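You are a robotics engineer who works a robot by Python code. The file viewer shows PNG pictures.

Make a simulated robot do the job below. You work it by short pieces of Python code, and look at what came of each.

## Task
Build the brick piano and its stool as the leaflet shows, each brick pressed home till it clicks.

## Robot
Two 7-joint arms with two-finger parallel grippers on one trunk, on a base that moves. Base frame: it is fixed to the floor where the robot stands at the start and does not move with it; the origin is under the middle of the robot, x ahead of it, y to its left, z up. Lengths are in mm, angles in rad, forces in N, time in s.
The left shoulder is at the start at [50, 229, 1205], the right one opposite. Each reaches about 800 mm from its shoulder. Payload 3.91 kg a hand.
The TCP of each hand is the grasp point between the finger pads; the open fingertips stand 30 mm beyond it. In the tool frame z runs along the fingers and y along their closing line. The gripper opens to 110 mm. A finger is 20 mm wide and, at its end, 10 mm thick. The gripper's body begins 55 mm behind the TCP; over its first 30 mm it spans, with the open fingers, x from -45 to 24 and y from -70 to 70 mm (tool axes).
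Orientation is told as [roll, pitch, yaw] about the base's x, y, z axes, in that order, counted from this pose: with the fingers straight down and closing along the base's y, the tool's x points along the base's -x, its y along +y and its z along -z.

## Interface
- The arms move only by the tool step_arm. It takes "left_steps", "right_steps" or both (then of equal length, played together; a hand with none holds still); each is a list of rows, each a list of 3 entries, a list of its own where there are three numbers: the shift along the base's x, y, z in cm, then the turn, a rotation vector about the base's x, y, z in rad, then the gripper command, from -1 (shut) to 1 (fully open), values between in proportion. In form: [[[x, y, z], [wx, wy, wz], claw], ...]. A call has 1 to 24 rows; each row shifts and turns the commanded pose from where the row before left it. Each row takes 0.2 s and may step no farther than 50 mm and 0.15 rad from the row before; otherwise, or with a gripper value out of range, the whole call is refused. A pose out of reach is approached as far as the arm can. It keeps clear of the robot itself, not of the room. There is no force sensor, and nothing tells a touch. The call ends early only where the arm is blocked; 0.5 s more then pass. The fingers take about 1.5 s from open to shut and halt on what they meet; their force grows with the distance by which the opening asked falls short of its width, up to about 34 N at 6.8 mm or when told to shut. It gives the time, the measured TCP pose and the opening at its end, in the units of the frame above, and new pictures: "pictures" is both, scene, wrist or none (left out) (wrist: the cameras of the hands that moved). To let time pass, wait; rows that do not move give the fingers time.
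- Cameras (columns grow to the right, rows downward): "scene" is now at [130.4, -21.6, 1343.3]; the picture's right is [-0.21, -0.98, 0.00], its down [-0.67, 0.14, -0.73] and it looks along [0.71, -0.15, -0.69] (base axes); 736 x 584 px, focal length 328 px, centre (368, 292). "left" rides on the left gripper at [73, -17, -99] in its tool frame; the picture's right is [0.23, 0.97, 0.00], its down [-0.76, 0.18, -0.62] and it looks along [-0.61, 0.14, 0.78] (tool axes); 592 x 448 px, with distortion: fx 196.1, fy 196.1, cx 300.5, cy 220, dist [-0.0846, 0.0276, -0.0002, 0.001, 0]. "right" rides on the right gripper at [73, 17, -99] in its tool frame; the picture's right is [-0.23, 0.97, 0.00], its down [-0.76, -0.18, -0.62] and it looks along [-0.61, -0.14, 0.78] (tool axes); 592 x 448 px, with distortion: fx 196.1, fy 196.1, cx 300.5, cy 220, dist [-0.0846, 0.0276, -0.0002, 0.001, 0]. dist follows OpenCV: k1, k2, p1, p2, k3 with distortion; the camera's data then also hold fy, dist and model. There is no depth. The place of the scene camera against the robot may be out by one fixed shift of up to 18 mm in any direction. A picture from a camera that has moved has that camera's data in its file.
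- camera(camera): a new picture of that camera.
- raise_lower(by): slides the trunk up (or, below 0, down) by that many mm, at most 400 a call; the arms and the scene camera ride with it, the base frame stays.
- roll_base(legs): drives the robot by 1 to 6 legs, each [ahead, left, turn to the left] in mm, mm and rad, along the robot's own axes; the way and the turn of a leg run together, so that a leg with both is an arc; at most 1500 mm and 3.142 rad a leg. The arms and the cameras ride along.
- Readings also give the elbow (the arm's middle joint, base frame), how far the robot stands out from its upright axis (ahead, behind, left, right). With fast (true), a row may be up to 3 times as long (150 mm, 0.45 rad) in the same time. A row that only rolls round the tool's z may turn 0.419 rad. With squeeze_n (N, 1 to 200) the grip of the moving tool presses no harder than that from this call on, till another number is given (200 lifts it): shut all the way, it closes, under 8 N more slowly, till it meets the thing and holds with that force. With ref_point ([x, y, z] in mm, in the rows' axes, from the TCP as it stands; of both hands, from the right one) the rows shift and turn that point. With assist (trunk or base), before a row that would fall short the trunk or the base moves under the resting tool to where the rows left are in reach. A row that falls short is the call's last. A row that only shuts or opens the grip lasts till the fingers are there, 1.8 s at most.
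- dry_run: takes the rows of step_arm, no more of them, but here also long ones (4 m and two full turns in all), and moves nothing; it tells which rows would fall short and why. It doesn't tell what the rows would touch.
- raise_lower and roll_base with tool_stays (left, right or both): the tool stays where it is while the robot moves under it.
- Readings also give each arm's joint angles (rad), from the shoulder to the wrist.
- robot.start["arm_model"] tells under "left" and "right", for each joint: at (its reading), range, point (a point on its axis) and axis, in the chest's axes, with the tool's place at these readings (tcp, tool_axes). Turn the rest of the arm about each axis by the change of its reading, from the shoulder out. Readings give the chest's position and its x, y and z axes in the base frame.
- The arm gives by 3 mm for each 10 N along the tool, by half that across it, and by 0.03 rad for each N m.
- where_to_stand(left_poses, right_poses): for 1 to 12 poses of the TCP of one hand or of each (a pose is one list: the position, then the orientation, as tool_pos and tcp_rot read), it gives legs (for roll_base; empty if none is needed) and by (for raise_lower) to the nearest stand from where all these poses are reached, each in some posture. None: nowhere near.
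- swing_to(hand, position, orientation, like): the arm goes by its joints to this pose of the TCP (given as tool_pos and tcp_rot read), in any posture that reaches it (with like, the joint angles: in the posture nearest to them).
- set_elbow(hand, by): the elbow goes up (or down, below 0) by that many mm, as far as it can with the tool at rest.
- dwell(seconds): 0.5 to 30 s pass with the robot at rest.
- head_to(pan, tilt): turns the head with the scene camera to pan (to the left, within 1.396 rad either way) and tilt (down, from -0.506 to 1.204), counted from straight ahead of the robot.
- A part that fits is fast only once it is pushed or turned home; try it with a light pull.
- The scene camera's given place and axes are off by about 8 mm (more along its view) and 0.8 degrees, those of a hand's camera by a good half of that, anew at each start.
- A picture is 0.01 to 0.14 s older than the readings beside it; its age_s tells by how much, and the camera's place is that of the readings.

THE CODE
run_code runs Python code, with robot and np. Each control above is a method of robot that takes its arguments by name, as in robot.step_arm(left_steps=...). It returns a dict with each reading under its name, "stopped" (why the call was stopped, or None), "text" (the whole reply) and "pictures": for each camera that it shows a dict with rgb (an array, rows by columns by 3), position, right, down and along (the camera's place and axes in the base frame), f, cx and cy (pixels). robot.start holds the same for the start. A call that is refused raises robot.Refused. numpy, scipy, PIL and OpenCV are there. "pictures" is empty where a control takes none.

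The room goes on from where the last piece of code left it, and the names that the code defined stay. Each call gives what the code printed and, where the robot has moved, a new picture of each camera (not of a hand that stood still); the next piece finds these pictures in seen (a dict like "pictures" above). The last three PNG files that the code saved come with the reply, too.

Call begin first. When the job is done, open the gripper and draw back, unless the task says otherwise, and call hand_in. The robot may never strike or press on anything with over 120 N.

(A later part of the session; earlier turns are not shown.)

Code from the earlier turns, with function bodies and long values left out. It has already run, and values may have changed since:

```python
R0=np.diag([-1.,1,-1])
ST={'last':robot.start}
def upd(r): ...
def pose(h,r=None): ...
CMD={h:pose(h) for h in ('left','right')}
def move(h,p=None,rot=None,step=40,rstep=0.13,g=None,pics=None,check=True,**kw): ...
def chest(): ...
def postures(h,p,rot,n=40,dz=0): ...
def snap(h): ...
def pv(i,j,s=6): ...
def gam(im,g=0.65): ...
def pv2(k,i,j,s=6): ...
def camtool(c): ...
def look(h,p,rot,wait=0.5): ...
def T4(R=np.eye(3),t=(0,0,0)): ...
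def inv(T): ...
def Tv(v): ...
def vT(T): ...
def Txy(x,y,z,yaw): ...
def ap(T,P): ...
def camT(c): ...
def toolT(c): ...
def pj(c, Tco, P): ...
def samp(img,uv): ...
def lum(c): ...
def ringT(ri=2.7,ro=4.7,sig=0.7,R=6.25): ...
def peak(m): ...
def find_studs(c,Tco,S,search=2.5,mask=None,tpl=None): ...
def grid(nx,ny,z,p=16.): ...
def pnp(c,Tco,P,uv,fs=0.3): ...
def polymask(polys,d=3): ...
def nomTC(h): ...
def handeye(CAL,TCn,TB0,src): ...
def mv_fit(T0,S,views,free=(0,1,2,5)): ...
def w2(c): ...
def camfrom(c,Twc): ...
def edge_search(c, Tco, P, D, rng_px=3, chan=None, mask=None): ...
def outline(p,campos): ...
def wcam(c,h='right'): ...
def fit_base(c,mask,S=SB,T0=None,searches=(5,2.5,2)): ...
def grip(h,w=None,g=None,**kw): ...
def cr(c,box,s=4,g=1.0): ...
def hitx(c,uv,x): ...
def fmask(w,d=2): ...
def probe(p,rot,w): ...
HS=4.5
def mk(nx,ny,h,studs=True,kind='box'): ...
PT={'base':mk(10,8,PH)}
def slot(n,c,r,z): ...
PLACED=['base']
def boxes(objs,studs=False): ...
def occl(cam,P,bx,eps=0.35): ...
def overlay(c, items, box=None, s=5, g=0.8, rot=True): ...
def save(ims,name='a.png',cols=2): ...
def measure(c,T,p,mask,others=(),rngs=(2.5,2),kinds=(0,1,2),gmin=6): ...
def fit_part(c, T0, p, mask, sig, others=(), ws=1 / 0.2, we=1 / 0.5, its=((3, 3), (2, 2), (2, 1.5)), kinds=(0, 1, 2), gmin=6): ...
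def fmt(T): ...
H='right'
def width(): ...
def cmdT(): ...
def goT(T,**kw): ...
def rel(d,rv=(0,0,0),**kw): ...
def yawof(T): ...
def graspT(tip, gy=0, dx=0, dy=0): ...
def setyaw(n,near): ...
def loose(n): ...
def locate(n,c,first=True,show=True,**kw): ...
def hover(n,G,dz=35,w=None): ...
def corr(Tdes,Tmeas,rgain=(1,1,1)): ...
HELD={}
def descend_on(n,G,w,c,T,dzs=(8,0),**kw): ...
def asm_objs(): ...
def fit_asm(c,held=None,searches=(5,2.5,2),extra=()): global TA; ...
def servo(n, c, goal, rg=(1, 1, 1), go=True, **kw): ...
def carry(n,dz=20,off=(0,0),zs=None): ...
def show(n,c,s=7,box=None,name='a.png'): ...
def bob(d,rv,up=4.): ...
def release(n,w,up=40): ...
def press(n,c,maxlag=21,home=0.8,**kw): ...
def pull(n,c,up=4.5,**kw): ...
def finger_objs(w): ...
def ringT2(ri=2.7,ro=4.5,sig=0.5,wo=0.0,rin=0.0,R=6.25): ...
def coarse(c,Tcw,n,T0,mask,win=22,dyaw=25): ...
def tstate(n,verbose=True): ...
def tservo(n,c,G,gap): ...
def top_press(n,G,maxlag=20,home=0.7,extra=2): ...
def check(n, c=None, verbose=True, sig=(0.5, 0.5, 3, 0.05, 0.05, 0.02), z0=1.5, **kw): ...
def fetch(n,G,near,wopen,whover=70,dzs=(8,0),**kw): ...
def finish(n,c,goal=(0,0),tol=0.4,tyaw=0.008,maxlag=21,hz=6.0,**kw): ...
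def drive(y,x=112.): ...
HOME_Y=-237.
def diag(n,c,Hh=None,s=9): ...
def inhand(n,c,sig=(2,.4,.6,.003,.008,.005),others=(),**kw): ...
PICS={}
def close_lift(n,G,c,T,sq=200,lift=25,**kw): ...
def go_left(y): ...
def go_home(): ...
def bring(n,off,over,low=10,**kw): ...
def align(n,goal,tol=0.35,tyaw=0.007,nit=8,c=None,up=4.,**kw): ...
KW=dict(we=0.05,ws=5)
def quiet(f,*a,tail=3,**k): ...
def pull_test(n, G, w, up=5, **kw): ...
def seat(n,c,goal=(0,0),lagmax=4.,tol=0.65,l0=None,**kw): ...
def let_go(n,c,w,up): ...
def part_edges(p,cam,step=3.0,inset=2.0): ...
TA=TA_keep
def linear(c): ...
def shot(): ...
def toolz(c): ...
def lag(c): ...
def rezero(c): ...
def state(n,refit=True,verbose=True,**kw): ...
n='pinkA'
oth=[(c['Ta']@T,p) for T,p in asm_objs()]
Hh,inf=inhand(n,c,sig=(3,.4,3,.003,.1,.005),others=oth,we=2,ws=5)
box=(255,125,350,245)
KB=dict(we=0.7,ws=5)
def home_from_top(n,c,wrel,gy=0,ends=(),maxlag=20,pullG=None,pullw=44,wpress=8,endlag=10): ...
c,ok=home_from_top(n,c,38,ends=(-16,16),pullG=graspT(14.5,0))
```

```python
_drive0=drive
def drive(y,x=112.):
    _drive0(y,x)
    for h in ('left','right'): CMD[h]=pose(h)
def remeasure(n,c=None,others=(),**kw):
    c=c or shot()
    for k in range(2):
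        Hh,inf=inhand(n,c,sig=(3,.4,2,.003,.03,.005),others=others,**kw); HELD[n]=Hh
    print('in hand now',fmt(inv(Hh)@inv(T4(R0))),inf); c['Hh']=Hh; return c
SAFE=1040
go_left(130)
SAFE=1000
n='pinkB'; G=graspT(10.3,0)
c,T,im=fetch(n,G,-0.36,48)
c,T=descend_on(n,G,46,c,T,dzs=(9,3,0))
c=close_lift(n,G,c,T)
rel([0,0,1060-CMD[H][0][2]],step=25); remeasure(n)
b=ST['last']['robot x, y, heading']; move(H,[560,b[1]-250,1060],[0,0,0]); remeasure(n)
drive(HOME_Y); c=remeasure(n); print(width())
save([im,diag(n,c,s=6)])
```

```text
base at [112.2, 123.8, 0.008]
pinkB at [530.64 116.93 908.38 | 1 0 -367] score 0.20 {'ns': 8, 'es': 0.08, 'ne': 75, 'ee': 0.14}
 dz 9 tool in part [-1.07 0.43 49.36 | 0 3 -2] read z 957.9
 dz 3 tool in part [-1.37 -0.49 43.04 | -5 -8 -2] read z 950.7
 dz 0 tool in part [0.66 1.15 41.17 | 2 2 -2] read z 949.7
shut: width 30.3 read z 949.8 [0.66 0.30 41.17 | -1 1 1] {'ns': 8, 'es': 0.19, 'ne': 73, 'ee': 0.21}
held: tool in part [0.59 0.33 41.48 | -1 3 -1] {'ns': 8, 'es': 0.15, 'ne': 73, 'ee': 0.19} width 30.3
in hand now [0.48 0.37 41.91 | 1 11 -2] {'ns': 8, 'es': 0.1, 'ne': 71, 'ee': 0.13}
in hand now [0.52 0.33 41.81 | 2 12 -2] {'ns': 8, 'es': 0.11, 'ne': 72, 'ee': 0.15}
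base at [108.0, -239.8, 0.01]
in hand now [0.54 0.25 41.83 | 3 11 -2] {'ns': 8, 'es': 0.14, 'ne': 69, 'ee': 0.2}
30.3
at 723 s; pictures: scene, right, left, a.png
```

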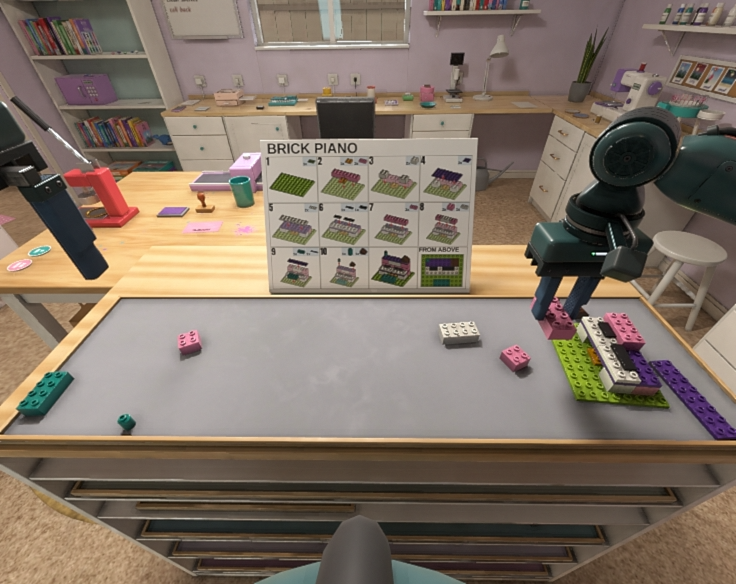

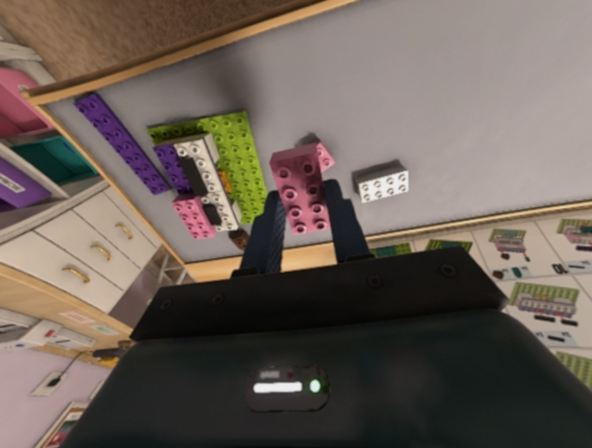

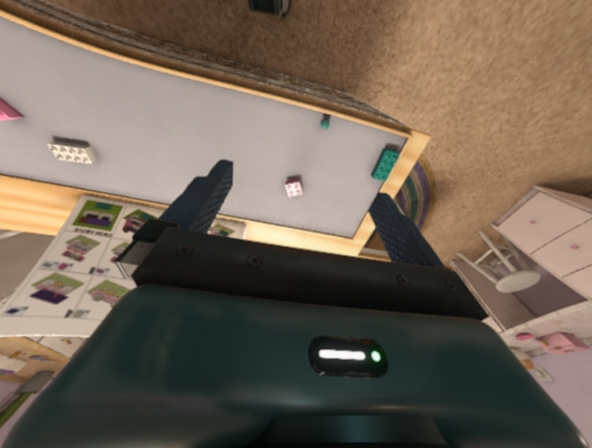

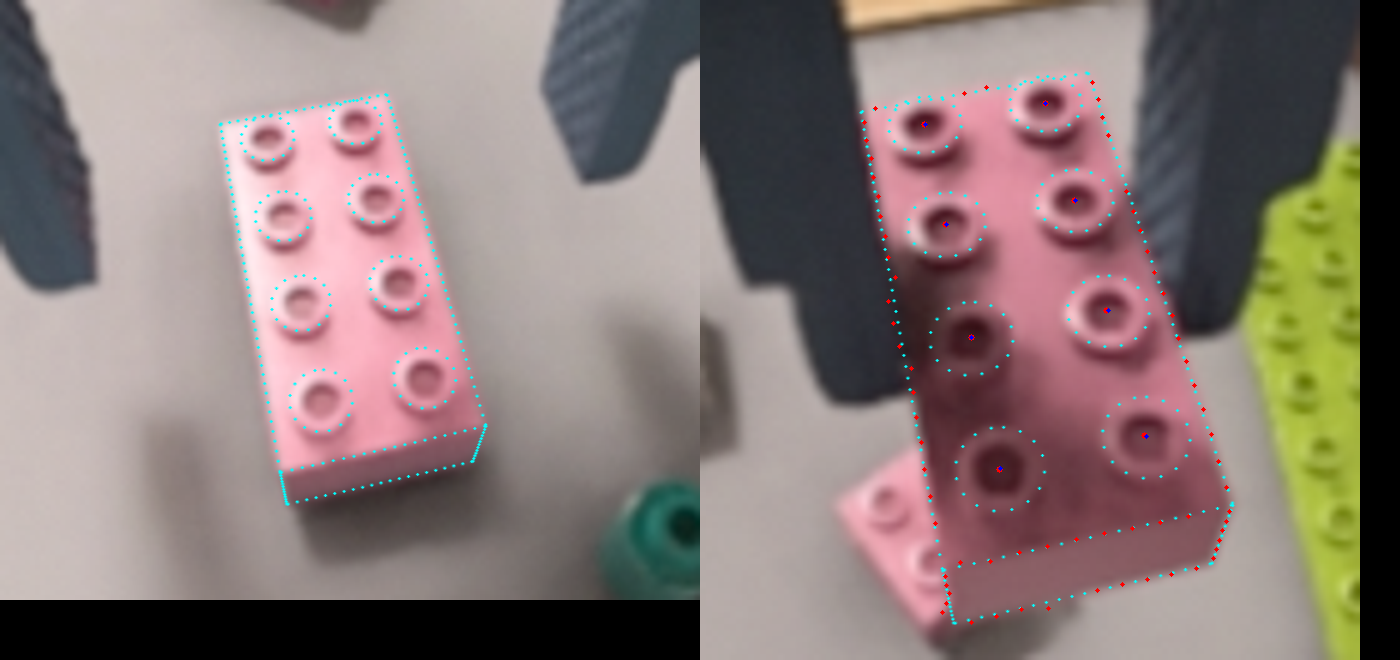

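```python
c=bring(n,(-2.3,-2.3),27,low=9,**KB)
c,ok=align(n,(-0.25,-0.3,6.0),tol=0.55,c=c,nit=5,up=2.5,**KB); print(ok); rezero(c)
c=seat(n,c,(0,-0.1),lagmax=3.5,**KB)
show(n,c,s=7)
```

```text
E [-1.52 -2.03 31.71 | -1 0 6] | hand [0.70 0.10 41.52 | 4 8 -2] | lag -1.6 | asm 32 0.15 [578.84 -619.30 908.71 | 1 0 -101] (8, 0.12, 70, 0.27)
E [-2.61 -2.12 28.71 | -2 -1 -3] | hand [0.70 0.11 41.53 | 4 8 -2] | lag 0.1 | asm 33 0.15 [579.61 -619.05 908.55 | 1 1 -101] (8, 0.14, 65, 0.27)
E [-3.01 -2.63 7.71 | -0 -1 -3] | hand [0.67 0.12 41.61 | 4 9 -2] | lag -1.1 | asm 32 0.16 [578.83 -619.47 909.13 | 1 2 -99] (8, 0.13, 71, 0.34)
E [-0.99 -0.07 6.25 | -1 -1 -3] | hand [0.66 0.12 41.62 | 3 8 -2] | lag 1.3 | asm 31 0.14 [578.47 -618.89 908.80 | 1 1 -100] (8, 0.14, 70, 0.3)
E [-0.10 -0.55 7.68 | -1 -0 -2] | hand [0.74 0.11 41.46 | 3 7 -3] | lag 2.8 | asm 31 0.12 [579.04 -619.58 909.08 | 2 -0 -101] (8, 0.13, 70, 0.29)
E [-0.07 -0.62 4.47 | -2 -0 -3] | hand [0.68 0.11 41.55 | 3 8 -2] | lag 1.3 | asm 32 0.15 [579.21 -619.40 909.06 | 1 2 -103] (8, 0.13, 71, 0.34)
E [-0.10 -0.66 6.01 | -0 0 -3] | hand [0.70 0.10 41.53 | 3 7 -2] | lag 1.3 | asm 32 0.12 [579.36 -618.50 908.13 | 1 1 -102] (8, 0.12, 71, 0.25)
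True
E [-0.05 -0.63 4.97 | -2 -1 -3] | hand [0.70 0.11 41.55 | 3 8 -2] | lag 1.3 | asm 32 0.13 [579.40 -619.00 908.94 | 0 1 -100] (8, 0.13, 71, 0.31)
E [-0.88 -0.71 3.41 | -1 -1 -3] | hand [0.68 0.12 41.58 | 4 8 -3] | lag 1.0 | asm 31 0.14 [579.22 -618.34 908.33 | 1 -1 -101] (8, 0.13, 69, 0.29)
E [-0.18 -0.63 3.45 | -1 -1 -3] | hand [0.70 0.12 41.58 | 3 9 -2] | lag 1.4 | asm 32 0.15 [579.44 -618.41 908.99 | 1 0 -102] (8, 0.13, 71, 0.3)
E [0.69 -0.07 2.83 | -2 -0 2] | hand [0.71 0.11 41.54 | 3 8 -2] | lag 2.0 | asm 31 0.15 [579.36 -618.79 908.12 | 1 1 -104] (8, 0.12, 70, 0.3)
E [0.65 -0.08 2.79 | -2 -2 2] | hand [0.70 0.11 41.53 | 3 7 -2] | lag 2.3 | asm 31 0.14 [579.09 -619.25 907.95 | 0 0 -106] (8, 0.13, 71, 0.31)
E [0.67 -0.09 2.79 | -1 -1 1] | hand [0.67 0.10 41.54 | 3 7 -2] | lag 2.6 | asm 31 0.16 [579.09 -618.57 908.18 | 1 2 -106] (8, 0.13, 71, 0.31)
E [0.70 -0.11 2.70 | 0 -1 1] | hand [0.66 0.11 41.59 | 3 7 -2] | lag 2.0 | asm 31 0.16 [576.63 -618.64 908.38 | 2 1 -105] (8, 0.12, 71, 0.27)
E [0.66 -0.09 2.70 | 0 -1 1] | hand [0.69 0.09 41.55 | 3 7 -2] | lag 3.2 | asm 31 0.16 [576.65 -618.73 908.31 | 1 1 -105] (8, 0.12, 71, 0.29)
E [0.67 -0.11 2.64 | -1 -1 1] | hand [0.68 0.11 41.56 | 3 7 -2] | lag 4.5 | asm 31 0.15 [576.68 -618.64 908.35 | 2 1 -105] (8, 0.13, 71, 0.34)
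at 737 s; pictures: scene, right, a.png
```

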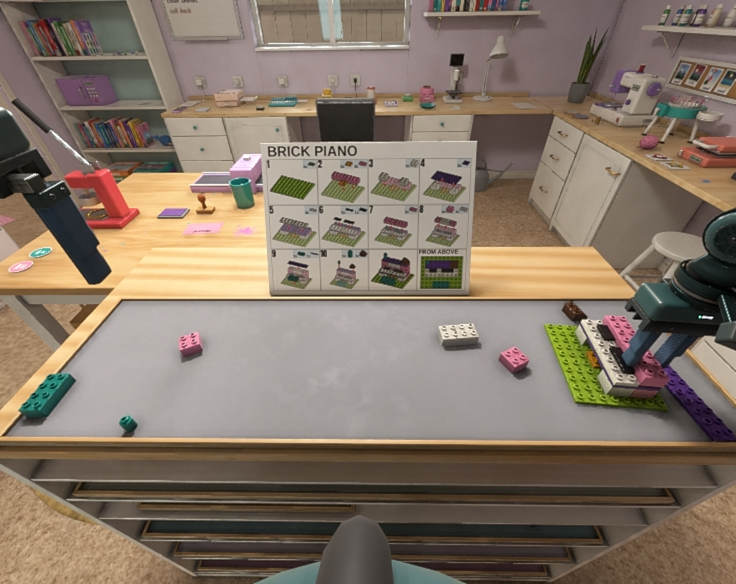

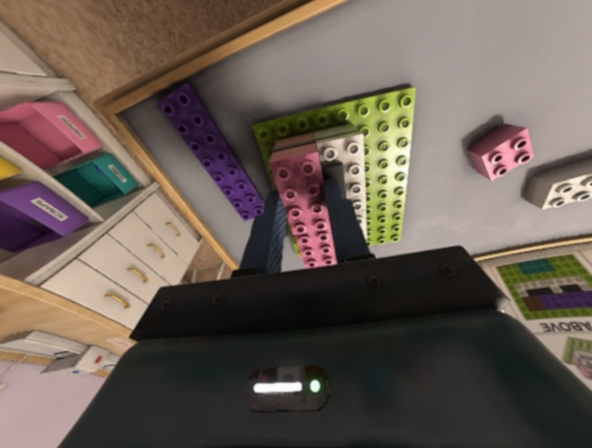

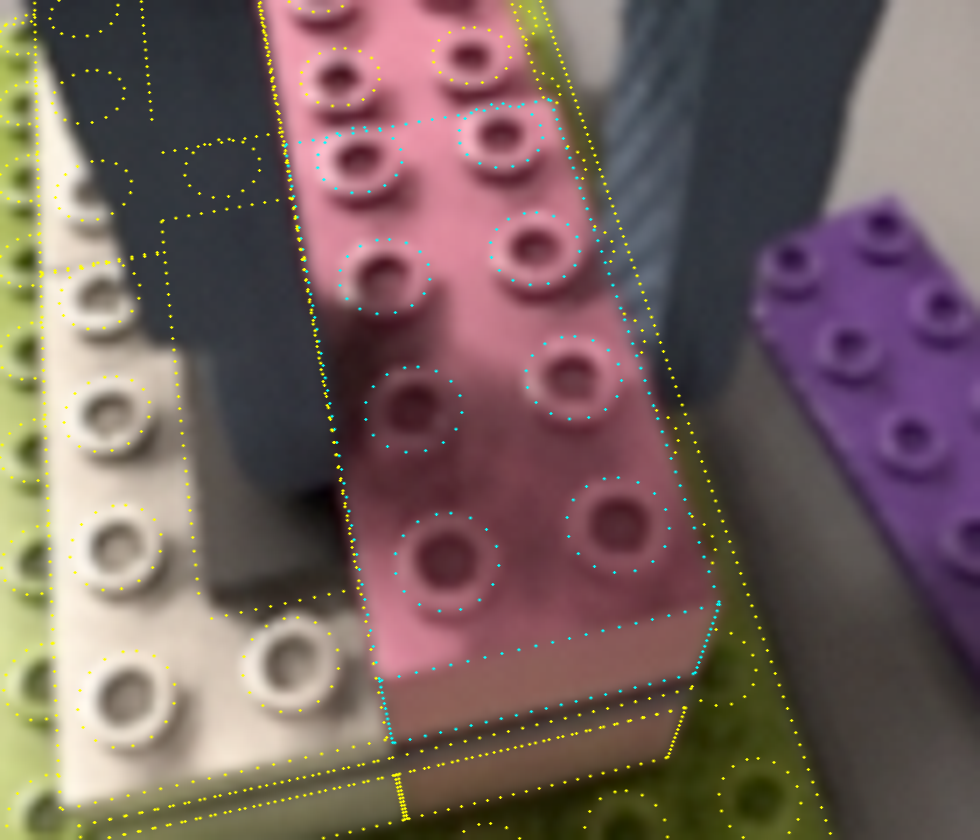

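```python
c,ok=home_from_top(n,c,38,ends=(-16,16),pullG=graspT(14.5,0)); print(ok)
```

```text
check pinkB [0.03 -0.09 3.46 | -4 8 -2] {'ns': 8, 'es': 0.09, 'ne': 74, 'ee': 0.27} 30 0.19
tool [0.74 -0.96 56.59 | 3 6 -1] gap 2.89 | lag 1.5 | asm 35 0.13 [577.29 -618.88 909.31 | 1 0 -104]
tool [0.84 -0.53 56.30 | 0 3 -2] gap 2.60 | lag 4.2 | asm 35 0.15 [577.30 -618.92 908.85 | -1 -0 -106]
tool [0.77 -0.55 56.19 | 0 2 -2] gap 2.49 | lag 7.1 | asm 35 0.12 [577.30 -618.85 908.76 | -1 -0 -106]
tool [0.77 -0.62 55.97 | 1 1 -2] gap 2.27 | lag 9.9 | asm 35 0.13 [577.02 -618.99 907.62 | 0 0 -103]
tool [0.45 -0.56 55.70 | 0 -4 -2] gap 2.00 | lag 12.6 | asm 35 0.14 [577.20 -618.67 908.14 | 1 1 -105]
tool [0.57 -0.55 52.82 | 0 -2 -2] gap -0.88 | lag 11.7 | asm 35 0.14 [577.59 -618.54 908.21 | 2 0 -106]
tool [0.48 -0.54 52.85 | -0 -4 -3] gap -0.85 | lag 14.8 | asm 35 0.14 [577.22 -618.82 908.20 | 1 0 -104]
home True
tool [-15.53 -1.41 52.96 | 3 -3 -4] gap -0.74 | lag 4.7 | asm 34 0.12 [576.88 -620.05 908.75 | 1 -0 -101]
tool [-15.83 -1.41 52.85 | 2 -10 -6] gap -0.85 | lag 11.1 | asm 34 0.14 [577.37 -620.18 908.24 | 2 2 -101]
True
tool [15.30 -0.84 52.91 | 2 -3 3] gap -0.79 | lag 5.0 | asm 35 0.16 [576.77 -619.91 909.38 | 2 -1 -102]
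tool [15.31 -0.89 52.83 | 3 -4 4] gap -0.87 | lag 11.9 | asm 35 0.14 [576.74 -619.91 909.41 | 2 -0 -102]
True
pull: hand rose 6.1, against the model 0.08
check pinkB [-0.03 -0.21 0.07 | -9 7 -2] {'ns': 8, 'es': 0.08, 'ne': 75, 'ee': 0.33} 32 0.13
True
at 765 s; pictures: scene, right, a.png
```

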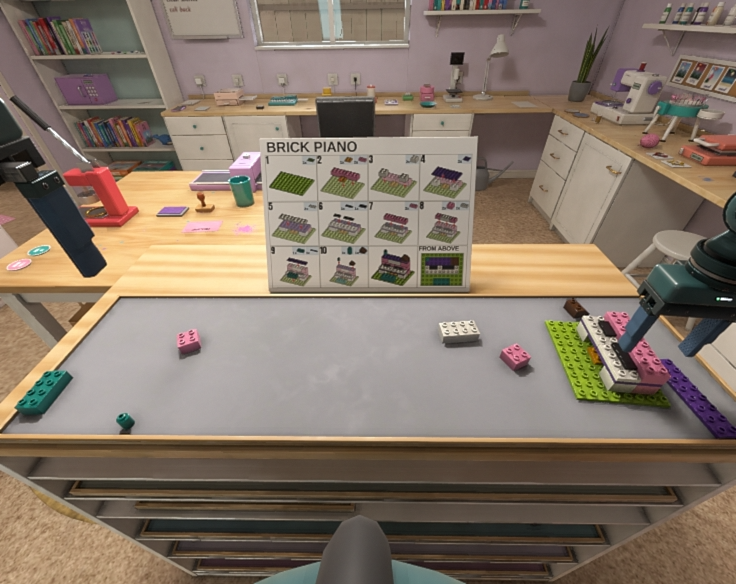

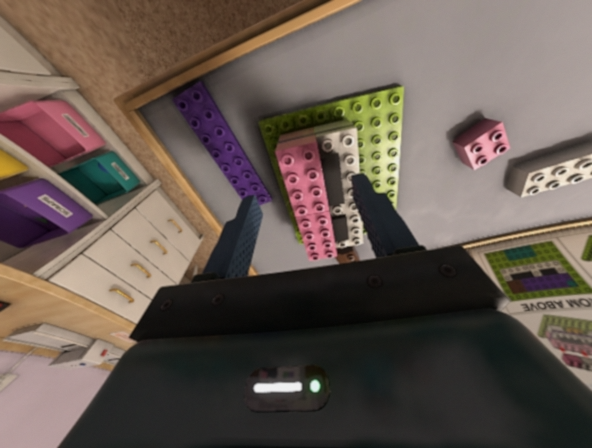

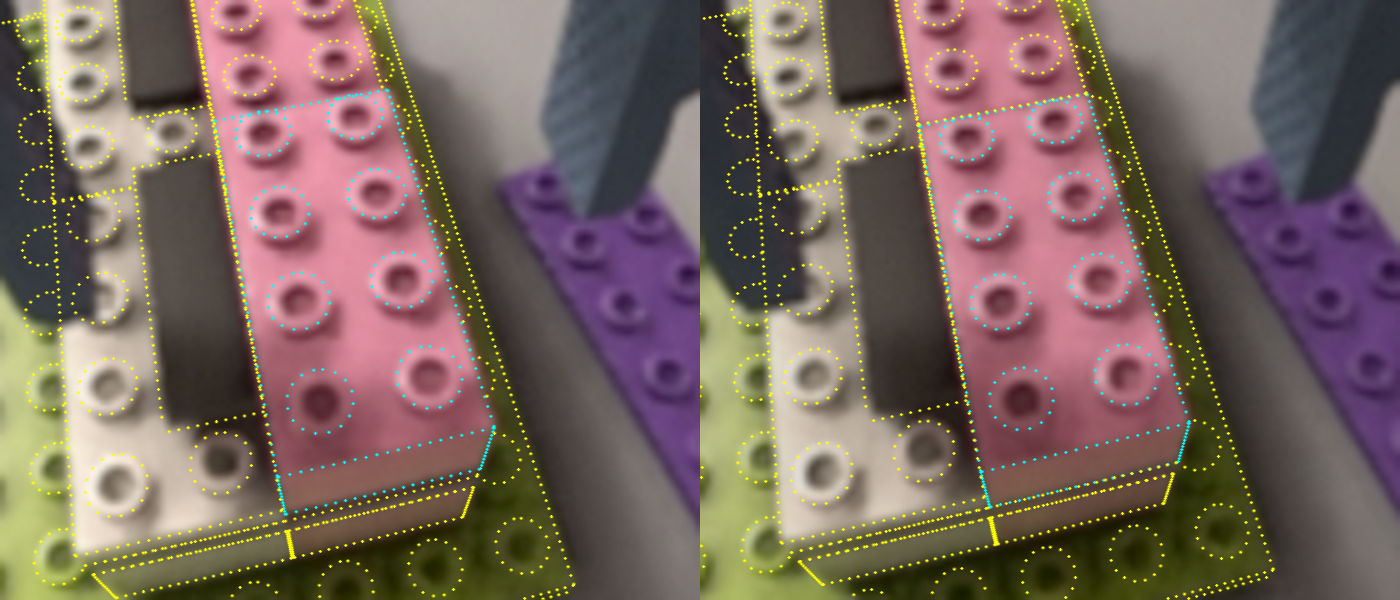

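```python
SAFE=1045
n='pink22b'; G=graspT(5,0)
c,T,im=fetch(n,G,0.46,48)
c,T=descend_on(n,G,46,c,T,dzs=(15,4,0))
c=close_lift(n,G,c,T)
rel([0,0,50],step=20); remeasure(n)
c=bring(n,(0,0),12,low=12,**KB)
c,ok=align(n,(0,-0.1,6.0),tol=0.55,tyaw=0.012,c=c,nit=5,**KB); print(ok); rezero(c)
c=seat(n,c,(0,-0.1),lagmax=3.5,**KB)
save([im,show(n,c,s=5,name=None)])
```

```text
pink22b at [577.98 -477.55 908.02 | -1 -1 456] score 0.24 {'ns': 4, 'es': 0.04, 'ne': 75, 'ee': 0.15}
 dz 15 tool in part [-0.97 -0.61 50.03 | 1 -8 -5] read z 958.4
 dz 4 tool in part [0.01 0.14 39.54 | -1 5 3] read z 947.2
 dz 0 tool in part [0.23 1.07 35.69 | -2 6 6] read z 943.7
shut: width 30.6 read z 943.8 [0.44 0.38 35.46 | -1 4 2] {'ns': 4, 'es': 0.11, 'ne': 53, 'ee': 0.16}
held: tool in part [0.16 0.41 35.76 | -2 -2 1] {'ns': 4, 'es': 0.15, 'ne': 53, 'ee': 0.19} width 30.6
in hand now [0.13 0.48 36.06 | -2 10 -0] {'ns': 4, 'es': 0.13, 'ne': 54, 'ee': 0.13}
E [-2.12 -0.68 21.19 | -3 1 2] | hand [0.39 0.24 35.96 | -2 9 -1] | lag 3.1 | asm 37 0.15 [578.53 -619.16 908.70 | 3 1 -99] (4, 0.13, 54, 0.4)
E [-0.05 0.45 10.26 | -2 1 2] | hand [0.38 0.24 35.96 | -2 10 -0] | lag 1.4 | asm 35 0.14 [578.22 -618.94 908.26 | 3 2 -99] (4, 0.14, 54, 0.29)
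E [0.68 -0.66 6.64 | -1 0 1] | hand [0.43 0.23 35.91 | -2 10 -0] | lag 1.6 | asm 34 0.17 [579.34 -618.32 907.84 | 4 1 -98] (4, 0.14, 53, 0.4)
E [-0.29 0.01 6.65 | -2 0 1] | hand [0.38 0.25 35.99 | -2 10 -1] | lag 2.3 | asm 35 0.15 [578.33 -619.25 907.85 | 3 2 -99] (4, 0.13, 53, 0.26)
True
E [-0.23 0.10 5.51 | -1 0 2] | hand [0.32 0.25 36.05 | -2 10 -1] | lag 1.2 | asm 34 0.16 [578.66 -618.02 907.50 | 3 1 -98] (4, 0.14, 53, 0.26)
E [0.90 0.34 4.18 | -0 -0 2] | hand [0.35 0.25 36.01 | -2 10 -1] | lag 1.2 | asm 34 0.15 [579.80 -618.15 908.12 | 4 1 -99] (4, 0.13, 52, 0.28)
E [-0.01 -0.91 4.17 | -2 -1 1] | hand [0.39 0.23 35.96 | -2 10 -1] | lag 1.4 | asm 34 0.15 [578.52 -619.03 907.61 | 4 2 -98] (4, 0.13, 52, 0.27)
E [0.44 -0.21 2.94 | -1 -1 -3] | hand [0.37 0.25 35.99 | -2 10 -1] | lag 0.5 | asm 34 0.14 [578.78 -618.95 907.70 | 3 2 -103] (4, 0.14, 53, 0.3)
E [0.43 -0.20 2.94 | -1 -2 -4] | hand [0.38 0.24 35.98 | -2 10 -1] | lag 1.8 | asm 34 0.14 [578.79 -618.91 907.60 | 2 2 -103] (4, 0.14, 53, 0.27)
E [0.46 -0.20 2.70 | -2 -2 -4] | hand [0.36 0.26 36.01 | -2 10 -1] | lag 2.9 | asm 34 0.15 [578.65 -618.88 907.78 | 4 1 -101] (4, 0.14, 53, 0.28)
E [0.46 -0.21 2.58 | -1 -3 -4] | hand [0.37 0.25 36.00 | -2 11 -1] | lag 4.0 | asm 34 0.17 [578.67 -618.82 907.73 | 4 1 -101] (4, 0.13, 52, 0.3)
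at 782 s; pictures: scene, right, a.png
```

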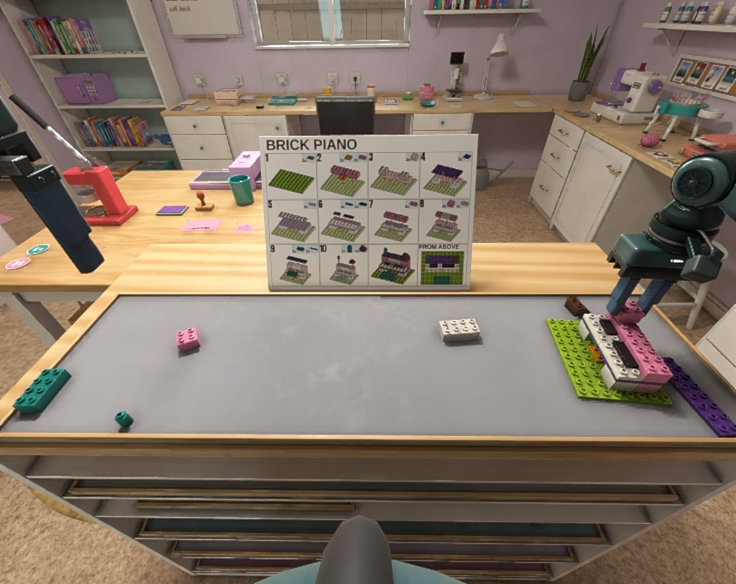

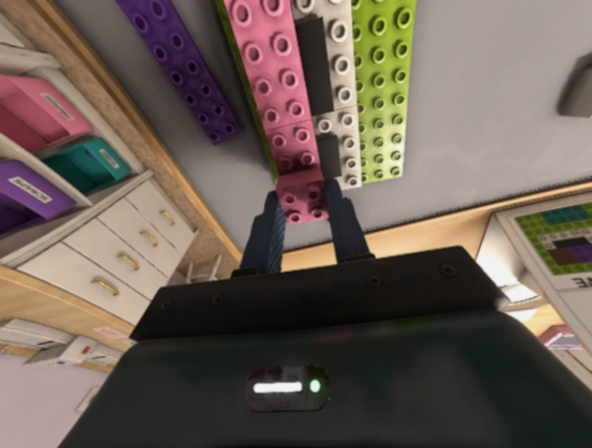

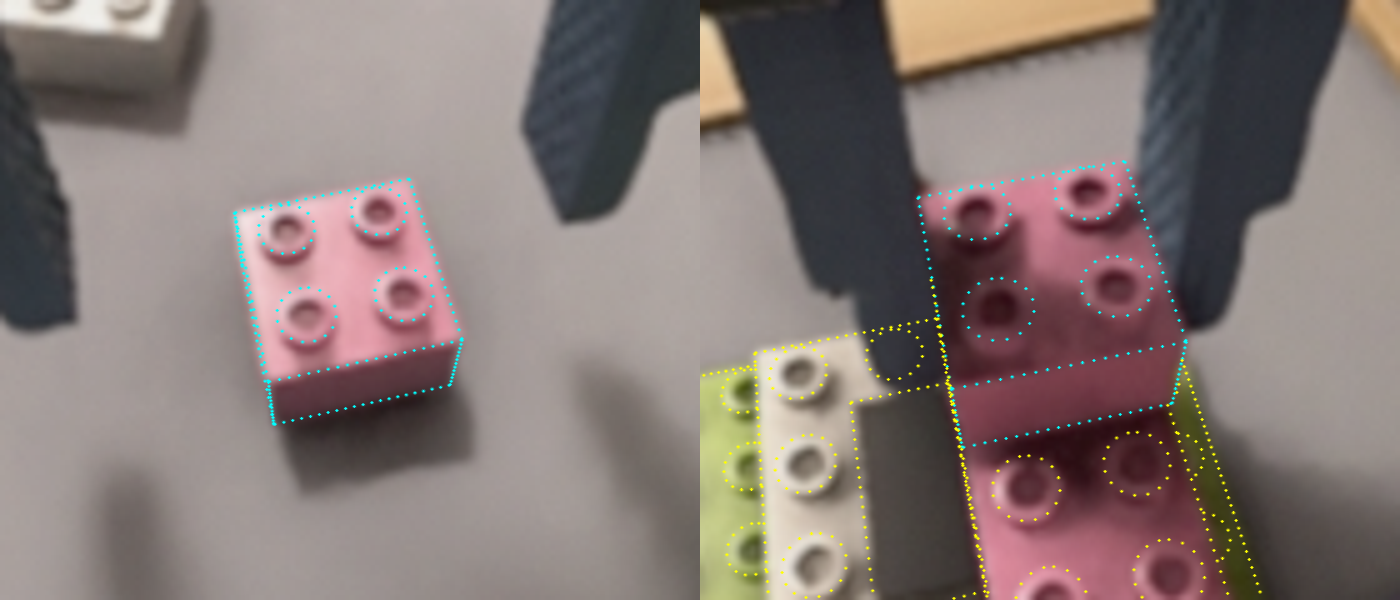

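```python
c,ok=press(n,c,maxlag=15,home=0.5,**KB); print('home',ok)
if ok: ok=pull(n,c,**KB)
print(ok)
if ok:
    release(n,42,up=28); grip(H,70); c=check(n,z0=0.3,sig=(.4,.4,3,.03,.03,.02),**KB); im0=show(n,c,s=5,name=None)
    SAFE=1060
    n='white24'; G=graspT(5,0)
    c,T,im=fetch(n,G,1.66,48)
    c,T=descend_on(n,G,46,c,T,dzs=(15,4,0))
    c=close_lift(n,G,c,T)
    rel([0,0,50],step=20); c=remeasure(n)
    save([im0,im,diag(n,c,s=6)])
```

```text
E [0.45 -0.21 2.23 | -1 -5 -4] | hand [0.34 0.26 36.02 | -2 10 -1] | lag 6.7 | asm 34 0.15 [578.94 -617.55 907.99 | 4 0 -102] (4, 0.14, 52, 0.26)
E [0.43 -0.19 -0.54 | -4 -6 -5] | hand [0.39 0.27 35.96 | -2 11 -1] | lag 6.9 | asm 34 0.14 [579.07 -618.76 908.15 | 3 1 -102] (4, 0.13, 40, 0.42)
E [0.44 -0.19 -0.56 | -4 -7 -5] | hand [0.37 0.27 36.01 | -2 11 -1] | lag 8.9 | asm 34 0.14 [579.10 -618.74 908.10 | 3 0 -102] (4, 0.13, 42, 0.43)
E [0.46 -0.21 -0.55 | -4 -6 -5] | hand [0.35 0.28 36.01 | -2 10 -1] | lag 2.0 | asm 34 0.15 [578.77 -618.21 908.12 | 4 1 -101] (4, 0.14, 41, 0.38)
home True
E [0.47 -0.22 -0.57 | -3 -5 -5] | hand [0.35 0.26 36.03 | -2 11 -1] | lag -2.5 | asm 34 0.17 [577.97 -617.58 911.57 | 5 2 -99] (4, 0.14, 41, 0.4)
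pull: hand rose 3.3, part against the model -0.02
True
check pink22b [-0.05 -0.15 0.44 | -6 -6 1] {'ns': 4, 'es': 0.05, 'ne': 58, 'ee': 0.14} 35 0.11
white24 at [632.29 -396.73 908.27 | 1 0 1659] score 0.20 {'ns': 8, 'es': 0.19, 'ne': 73, 'ee': 0.18}
 dz 15 tool in part [-0.13 -1.08 49.96 | 2 -0 -4] read z 958.6
 dz 4 tool in part [-0.73 1.03 38.41 | -1 -1 4] read z 946.7
 dz 0 tool in part [0.33 -0.66 34.88 | 0 7 -3] read z 942.9
shut: width 30.5 read z 942.9 [0.61 0.42 34.89 | -2 8 2] {'ns': 7, 'es': 0.27, 'ne': 69, 'ee': 0.2}
held: tool in part [0.48 0.42 34.96 | -1 4 4] {'ns': 8, 'es': 0.23, 'ne': 69, 'ee': 0.17} width 30.5
in hand now [0.36 0.52 35.36 | -2 11 1] {'ns': 8, 'es': 0.24, 'ne': 69, 'ee': 0.17}
at 799 s; pictures: scene, right, a.png
```

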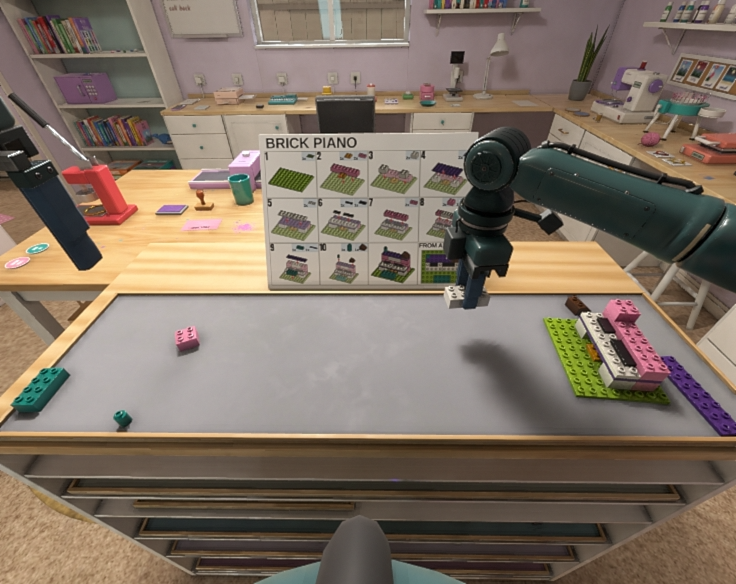

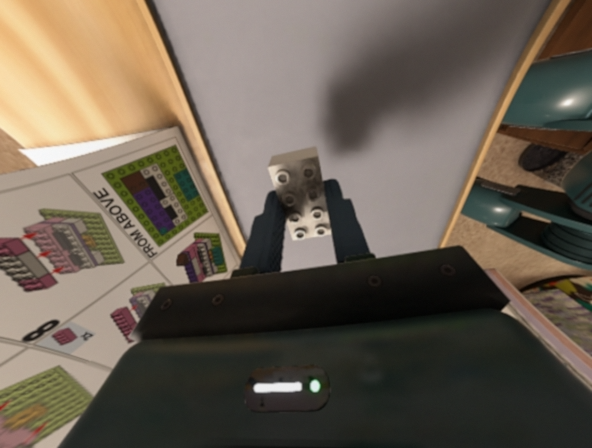

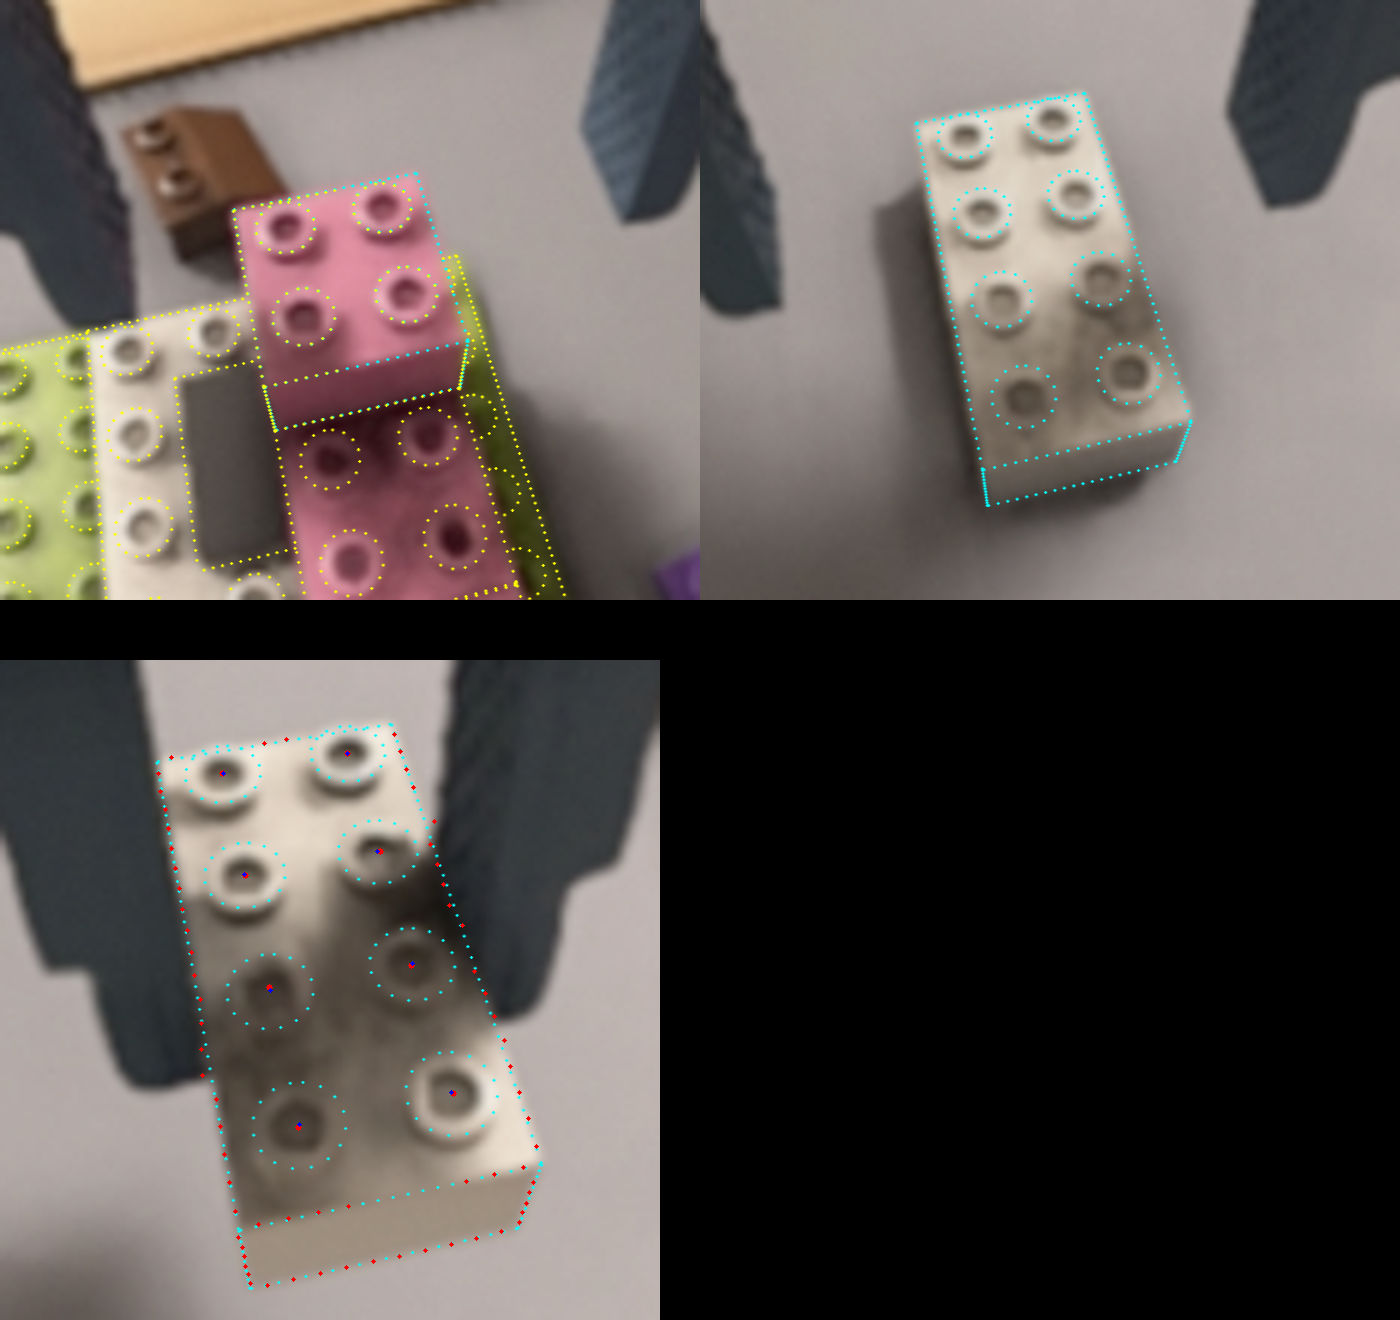

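```python
c=bring(n,(-2.0,0),27,low=9,**KB)
c,ok=align(n,(0,-0.15,6.0),tol=0.55,c=c,nit=5,up=2.5,**KB); print(ok); rezero(c)
c=seat(n,c,(0.3,-0.15),lagmax=3.5,**KB)
c,ok=press(n,c,maxlag=19,home=0.4,**KB); print('home',ok)
if ok: ok=pull(n,c,**KB)
print(ok)
show(n,c,s=7)
```

```text
E [-2.63 2.11 31.16 | -3 1 7] | hand [1.01 0.09 36.63 | -0 6 -1] | lag -0.6 | asm 36 0.14 [578.81 -614.60 908.37 | 0 0 -94] (8, 0.16, 72, 0.27)
E [-1.16 -1.66 26.98 | 7 3 -3] | hand [1.06 0.05 36.53 | -0 6 -0] | lag -0.7 | asm 37 0.18 [578.80 -614.19 908.47 | 1 0 -93] (8, 0.19, 67, 0.35)
E [-2.75 -0.13 26.73 | -3 0 -3] | hand [1.01 0.08 36.64 | -0 7 -1] | lag -0.9 | asm 37 0.14 [579.78 -613.89 907.97 | 1 0 -93] (8, 0.18, 72, 0.25)
E [-2.76 -0.78 10.01 | -3 0 -4] | hand [1.05 0.06 36.56 | -1 6 -0] | lag 0.1 | asm 37 0.13 [578.38 -613.41 908.51 | 1 2 -93] (8, 0.17, 70, 0.34)
E [-0.23 0.30 5.70 | -4 -0 -3] | hand [0.98 0.10 36.68 | -0 6 -1] | lag 0.8 | asm 37 0.13 [579.38 -613.73 908.57 | 2 -0 -92] (8, 0.17, 71, 0.24)
True
E [0.07 0.51 4.74 | -3 -2 -3] | hand [0.98 0.10 36.70 | -0 7 -1] | lag 1.4 | asm 37 0.13 [580.10 -614.85 908.23 | 0 2 -93] (8, 0.16, 73, 0.24)
E [-0.32 0.01 3.84 | -5 -2 0] | hand [0.99 0.09 36.68 | -0 7 -1] | lag 0.7 | asm 38 0.15 [579.64 -614.34 909.10 | 0 1 -94] (8, 0.16, 70, 0.23)
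E [-0.25 -0.01 3.71 | -3 -2 1] | hand [0.98 0.09 36.71 | -0 7 -1] | lag 1.9 | asm 38 0.15 [579.82 -613.65 908.90 | 3 2 -94] (8, 0.15, 71, 0.25)
E [-0.23 -0.03 3.39 | -2 -2 0] | hand [0.98 0.09 36.72 | -0 7 -1] | lag 2.9 | asm 38 0.14 [579.81 -613.68 908.91 | 2 2 -95] (8, 0.15, 71, 0.22)
E [-0.23 -0.03 3.28 | -3 -2 1] | hand [0.98 0.09 36.71 | -0 7 -1] | lag 4.1 | asm 39 0.15 [579.79 -613.63 908.92 | 3 2 -95] (8, 0.16, 72, 0.21)
E [-0.26 -0.02 3.25 | -5 -0 1] | hand [0.98 0.10 36.67 | -0 6 -1] | lag 7.0 | asm 39 0.15 [579.65 -613.98 909.15 | 2 1 -97] (8, 0.16, 72, 0.23)
E [-0.21 -0.01 2.97 | -4 -2 1] | hand [0.96 0.10 36.73 | -0 7 -1] | lag 9.8 | asm 39 0.16 [579.40 -614.10 908.50 | 2 1 -97] (8, 0.15, 72, 0.21)
E [-0.27 -0.01 2.82 | -3 -5 0] | hand [0.98 0.09 36.68 | -0 6 -1] | lag 12.6 | asm 39 0.15 [580.36 -614.53 908.25 | 2 1 -95] (8, 0.16, 71, 0.23)
E [-0.20 -0.04 0.27 | -3 -5 1] | hand [0.92 0.12 36.71 | -1 5 -1] | lag 12.1 | asm 37 0.15 [579.76 -614.81 908.34 | 2 1 -95] (8, 0.13, 71, 0.23)
E [-0.19 -0.05 0.22 | -2 -5 1] | hand [0.92 0.13 36.72 | -1 5 -1] | lag 14.1 | asm 37 0.15 [579.77 -614.84 908.35 | 1 1 -95] (8, 0.14, 71, 0.22)
E [-0.21 -0.04 0.18 | -2 -4 1] | hand [0.92 0.12 36.71 | -1 5 -1] | lag 1.9 | asm 37 0.13 [579.82 -614.90 908.41 | 1 1 -95] (8, 0.14, 69, 0.23)
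home True
E [-0.18 -0.04 0.28 | -3 -2 1] | hand [0.93 0.12 36.69 | -1 5 -1] | lag -2.5 | asm 37 0.15 [579.28 -615.54 912.39 | -0 6 -96] (8, 0.13, 71, 0.25)
pull: hand rose 4.1, part against the model 0.10
True
at 815 s; pictures: scene, right, a.png
```

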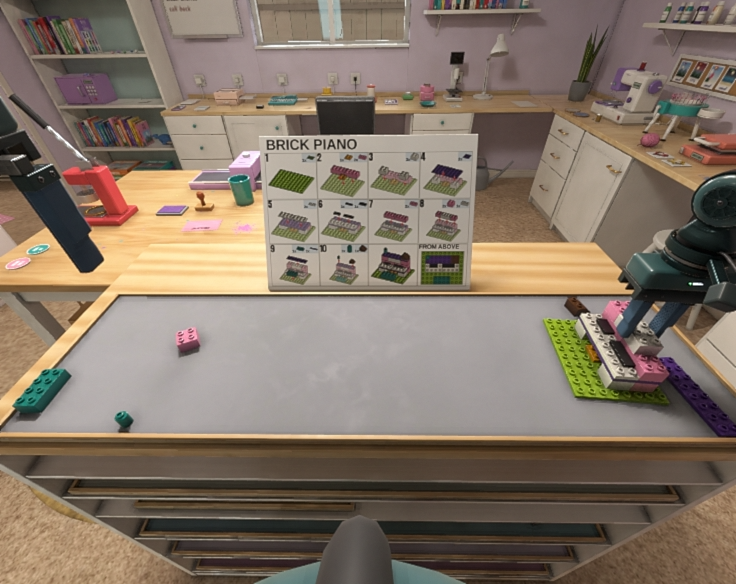

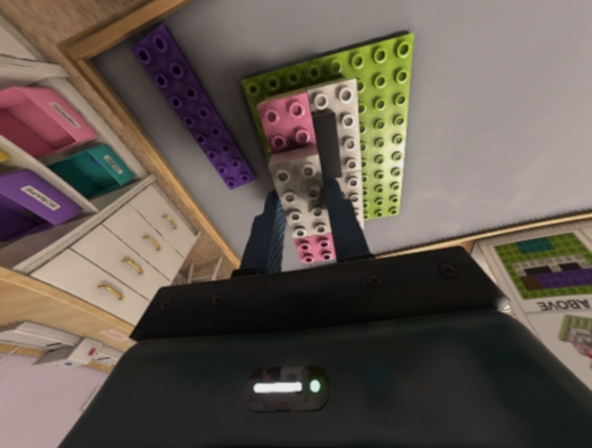

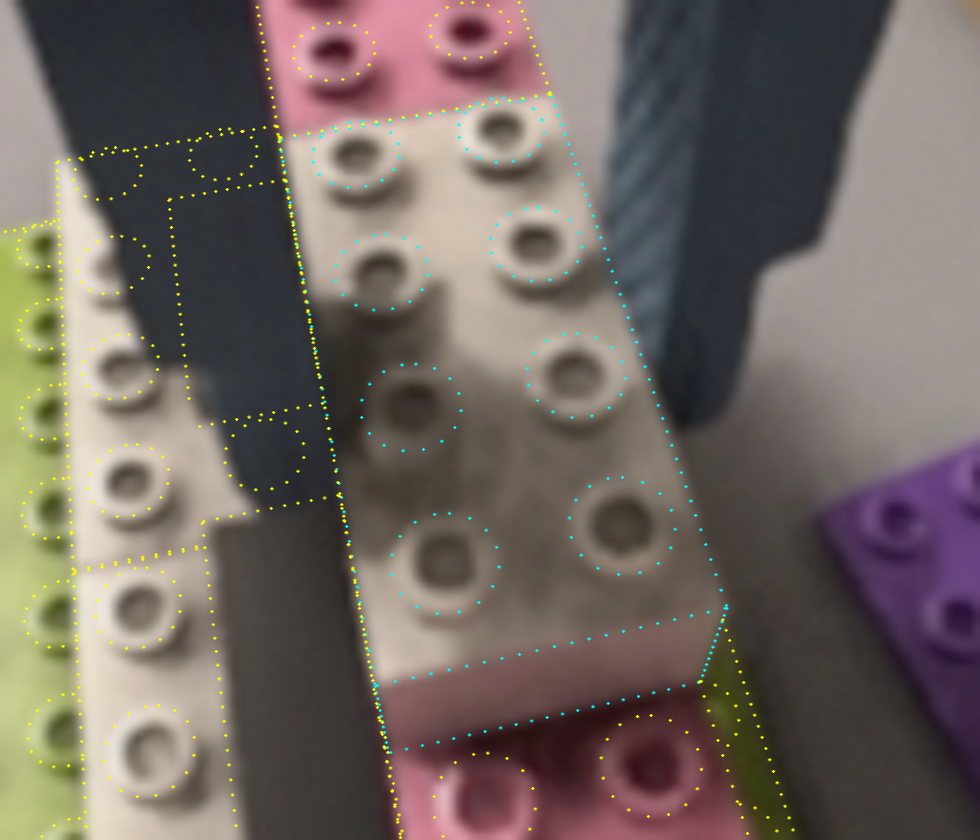

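```python
release(n,42,up=28); grip(H,70); c=check(n,z0=0.3,sig=(.4,.4,3,.03,.03,.02),**KB); print(fmt(TA))
def go_left(y):
    rel([0,0,max(1075,CMD[H][0][2])-CMD[H][0][2]],step=25); move(H,[560,-480,1075],[0,0,0]); drive(y)
def go_home():
    rel([0,0,1075-CMD[H][0][2]],step=25); b=ST['last']['robot x, y, heading']
    move(H,[560,b[1]-230,1075],[0,0,0],step=30,rstep=0.09); drive(HOME_Y)
go_left(100); SAFE=1000
n='pink22a'; G=graspT(4,0)
c,T,im=fetch(n,G,0.46,48)
c,T=descend_on(n,G,46,c,T,dzs=(15,4,0))
c=close_lift(n,G,c,T)
go_home(); c=remeasure(n)
c=bring(n,(-2.0,0),27,low=9,**KB)
save([im,show(n,c,s=5,name=None)])
```

```text
check white24 [-0.09 -0.13 0.09 | -6 -3 1] {'ns': 8, 'es': 0.08, 'ne': 72, 'ee': 0.2} 36 0.15
[580.31 -614.17 908.40 | 0 0 -97]
base at [114.4, 94.0, 0.006]
pink22a at [613.09 73.22 907.92 | 0 0 471] score 0.18 {'ns': 4, 'es': 0.19, 'ne': 58, 'ee': 0.14}
 dz 15 tool in part [0.48 -0.00 50.14 | -1 2 4] read z 958.1
 dz 4 tool in part [0.04 -0.08 38.90 | -0 -0 -7] read z 947.1
 dz 0 tool in part [0.57 0.93 33.39 | -0 -1 2] read z 940.9
shut: width 30.7 read z 941.1 [0.39 0.25 33.53 | -0 -2 0] {'ns': 4, 'es': 0.16, 'ne': 50, 'ee': 0.16}
held: tool in part [0.14 0.30 33.88 | -1 -3 -1] {'ns': 4, 'es': 0.14, 'ne': 52, 'ee': 0.2} width 30.6
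base at [110.3, -231.4, 0.005]
in hand now [-0.19 0.40 34.76 | 0 7 -1] {'ns': 4, 'es': 0.2, 'ne': 53, 'ee': 0.14}
E [-2.73 -0.49 30.34 | 3 3 5] | hand [0.18 0.19 34.47 | 1 8 -1] | lag -3.0 | asm 32 0.17 [578.94 -614.19 908.98 | 0 -1 -98] (4, 0.1, 51, 0.34)
E [-1.58 -0.11 27.92 | -5 -7 -5] | hand [0.18 0.19 34.46 | 1 8 -0] | lag -2.0 | asm 32 0.16 [579.28 -614.01 908.43 | 0 -0 -98] (4, 0.09, 51, 0.38)
E [-2.25 -1.06 10.66 | -6 -6 -7] | hand [0.19 0.16 34.35 | 0 6 1] | lag -0.5 | asm 29 0.13 [580.26 -613.74 908.44 | 1 -1 -97] (4, 0.08, 52, 0.38)
at 846 s; pictures: scene, right, left, a.png
```

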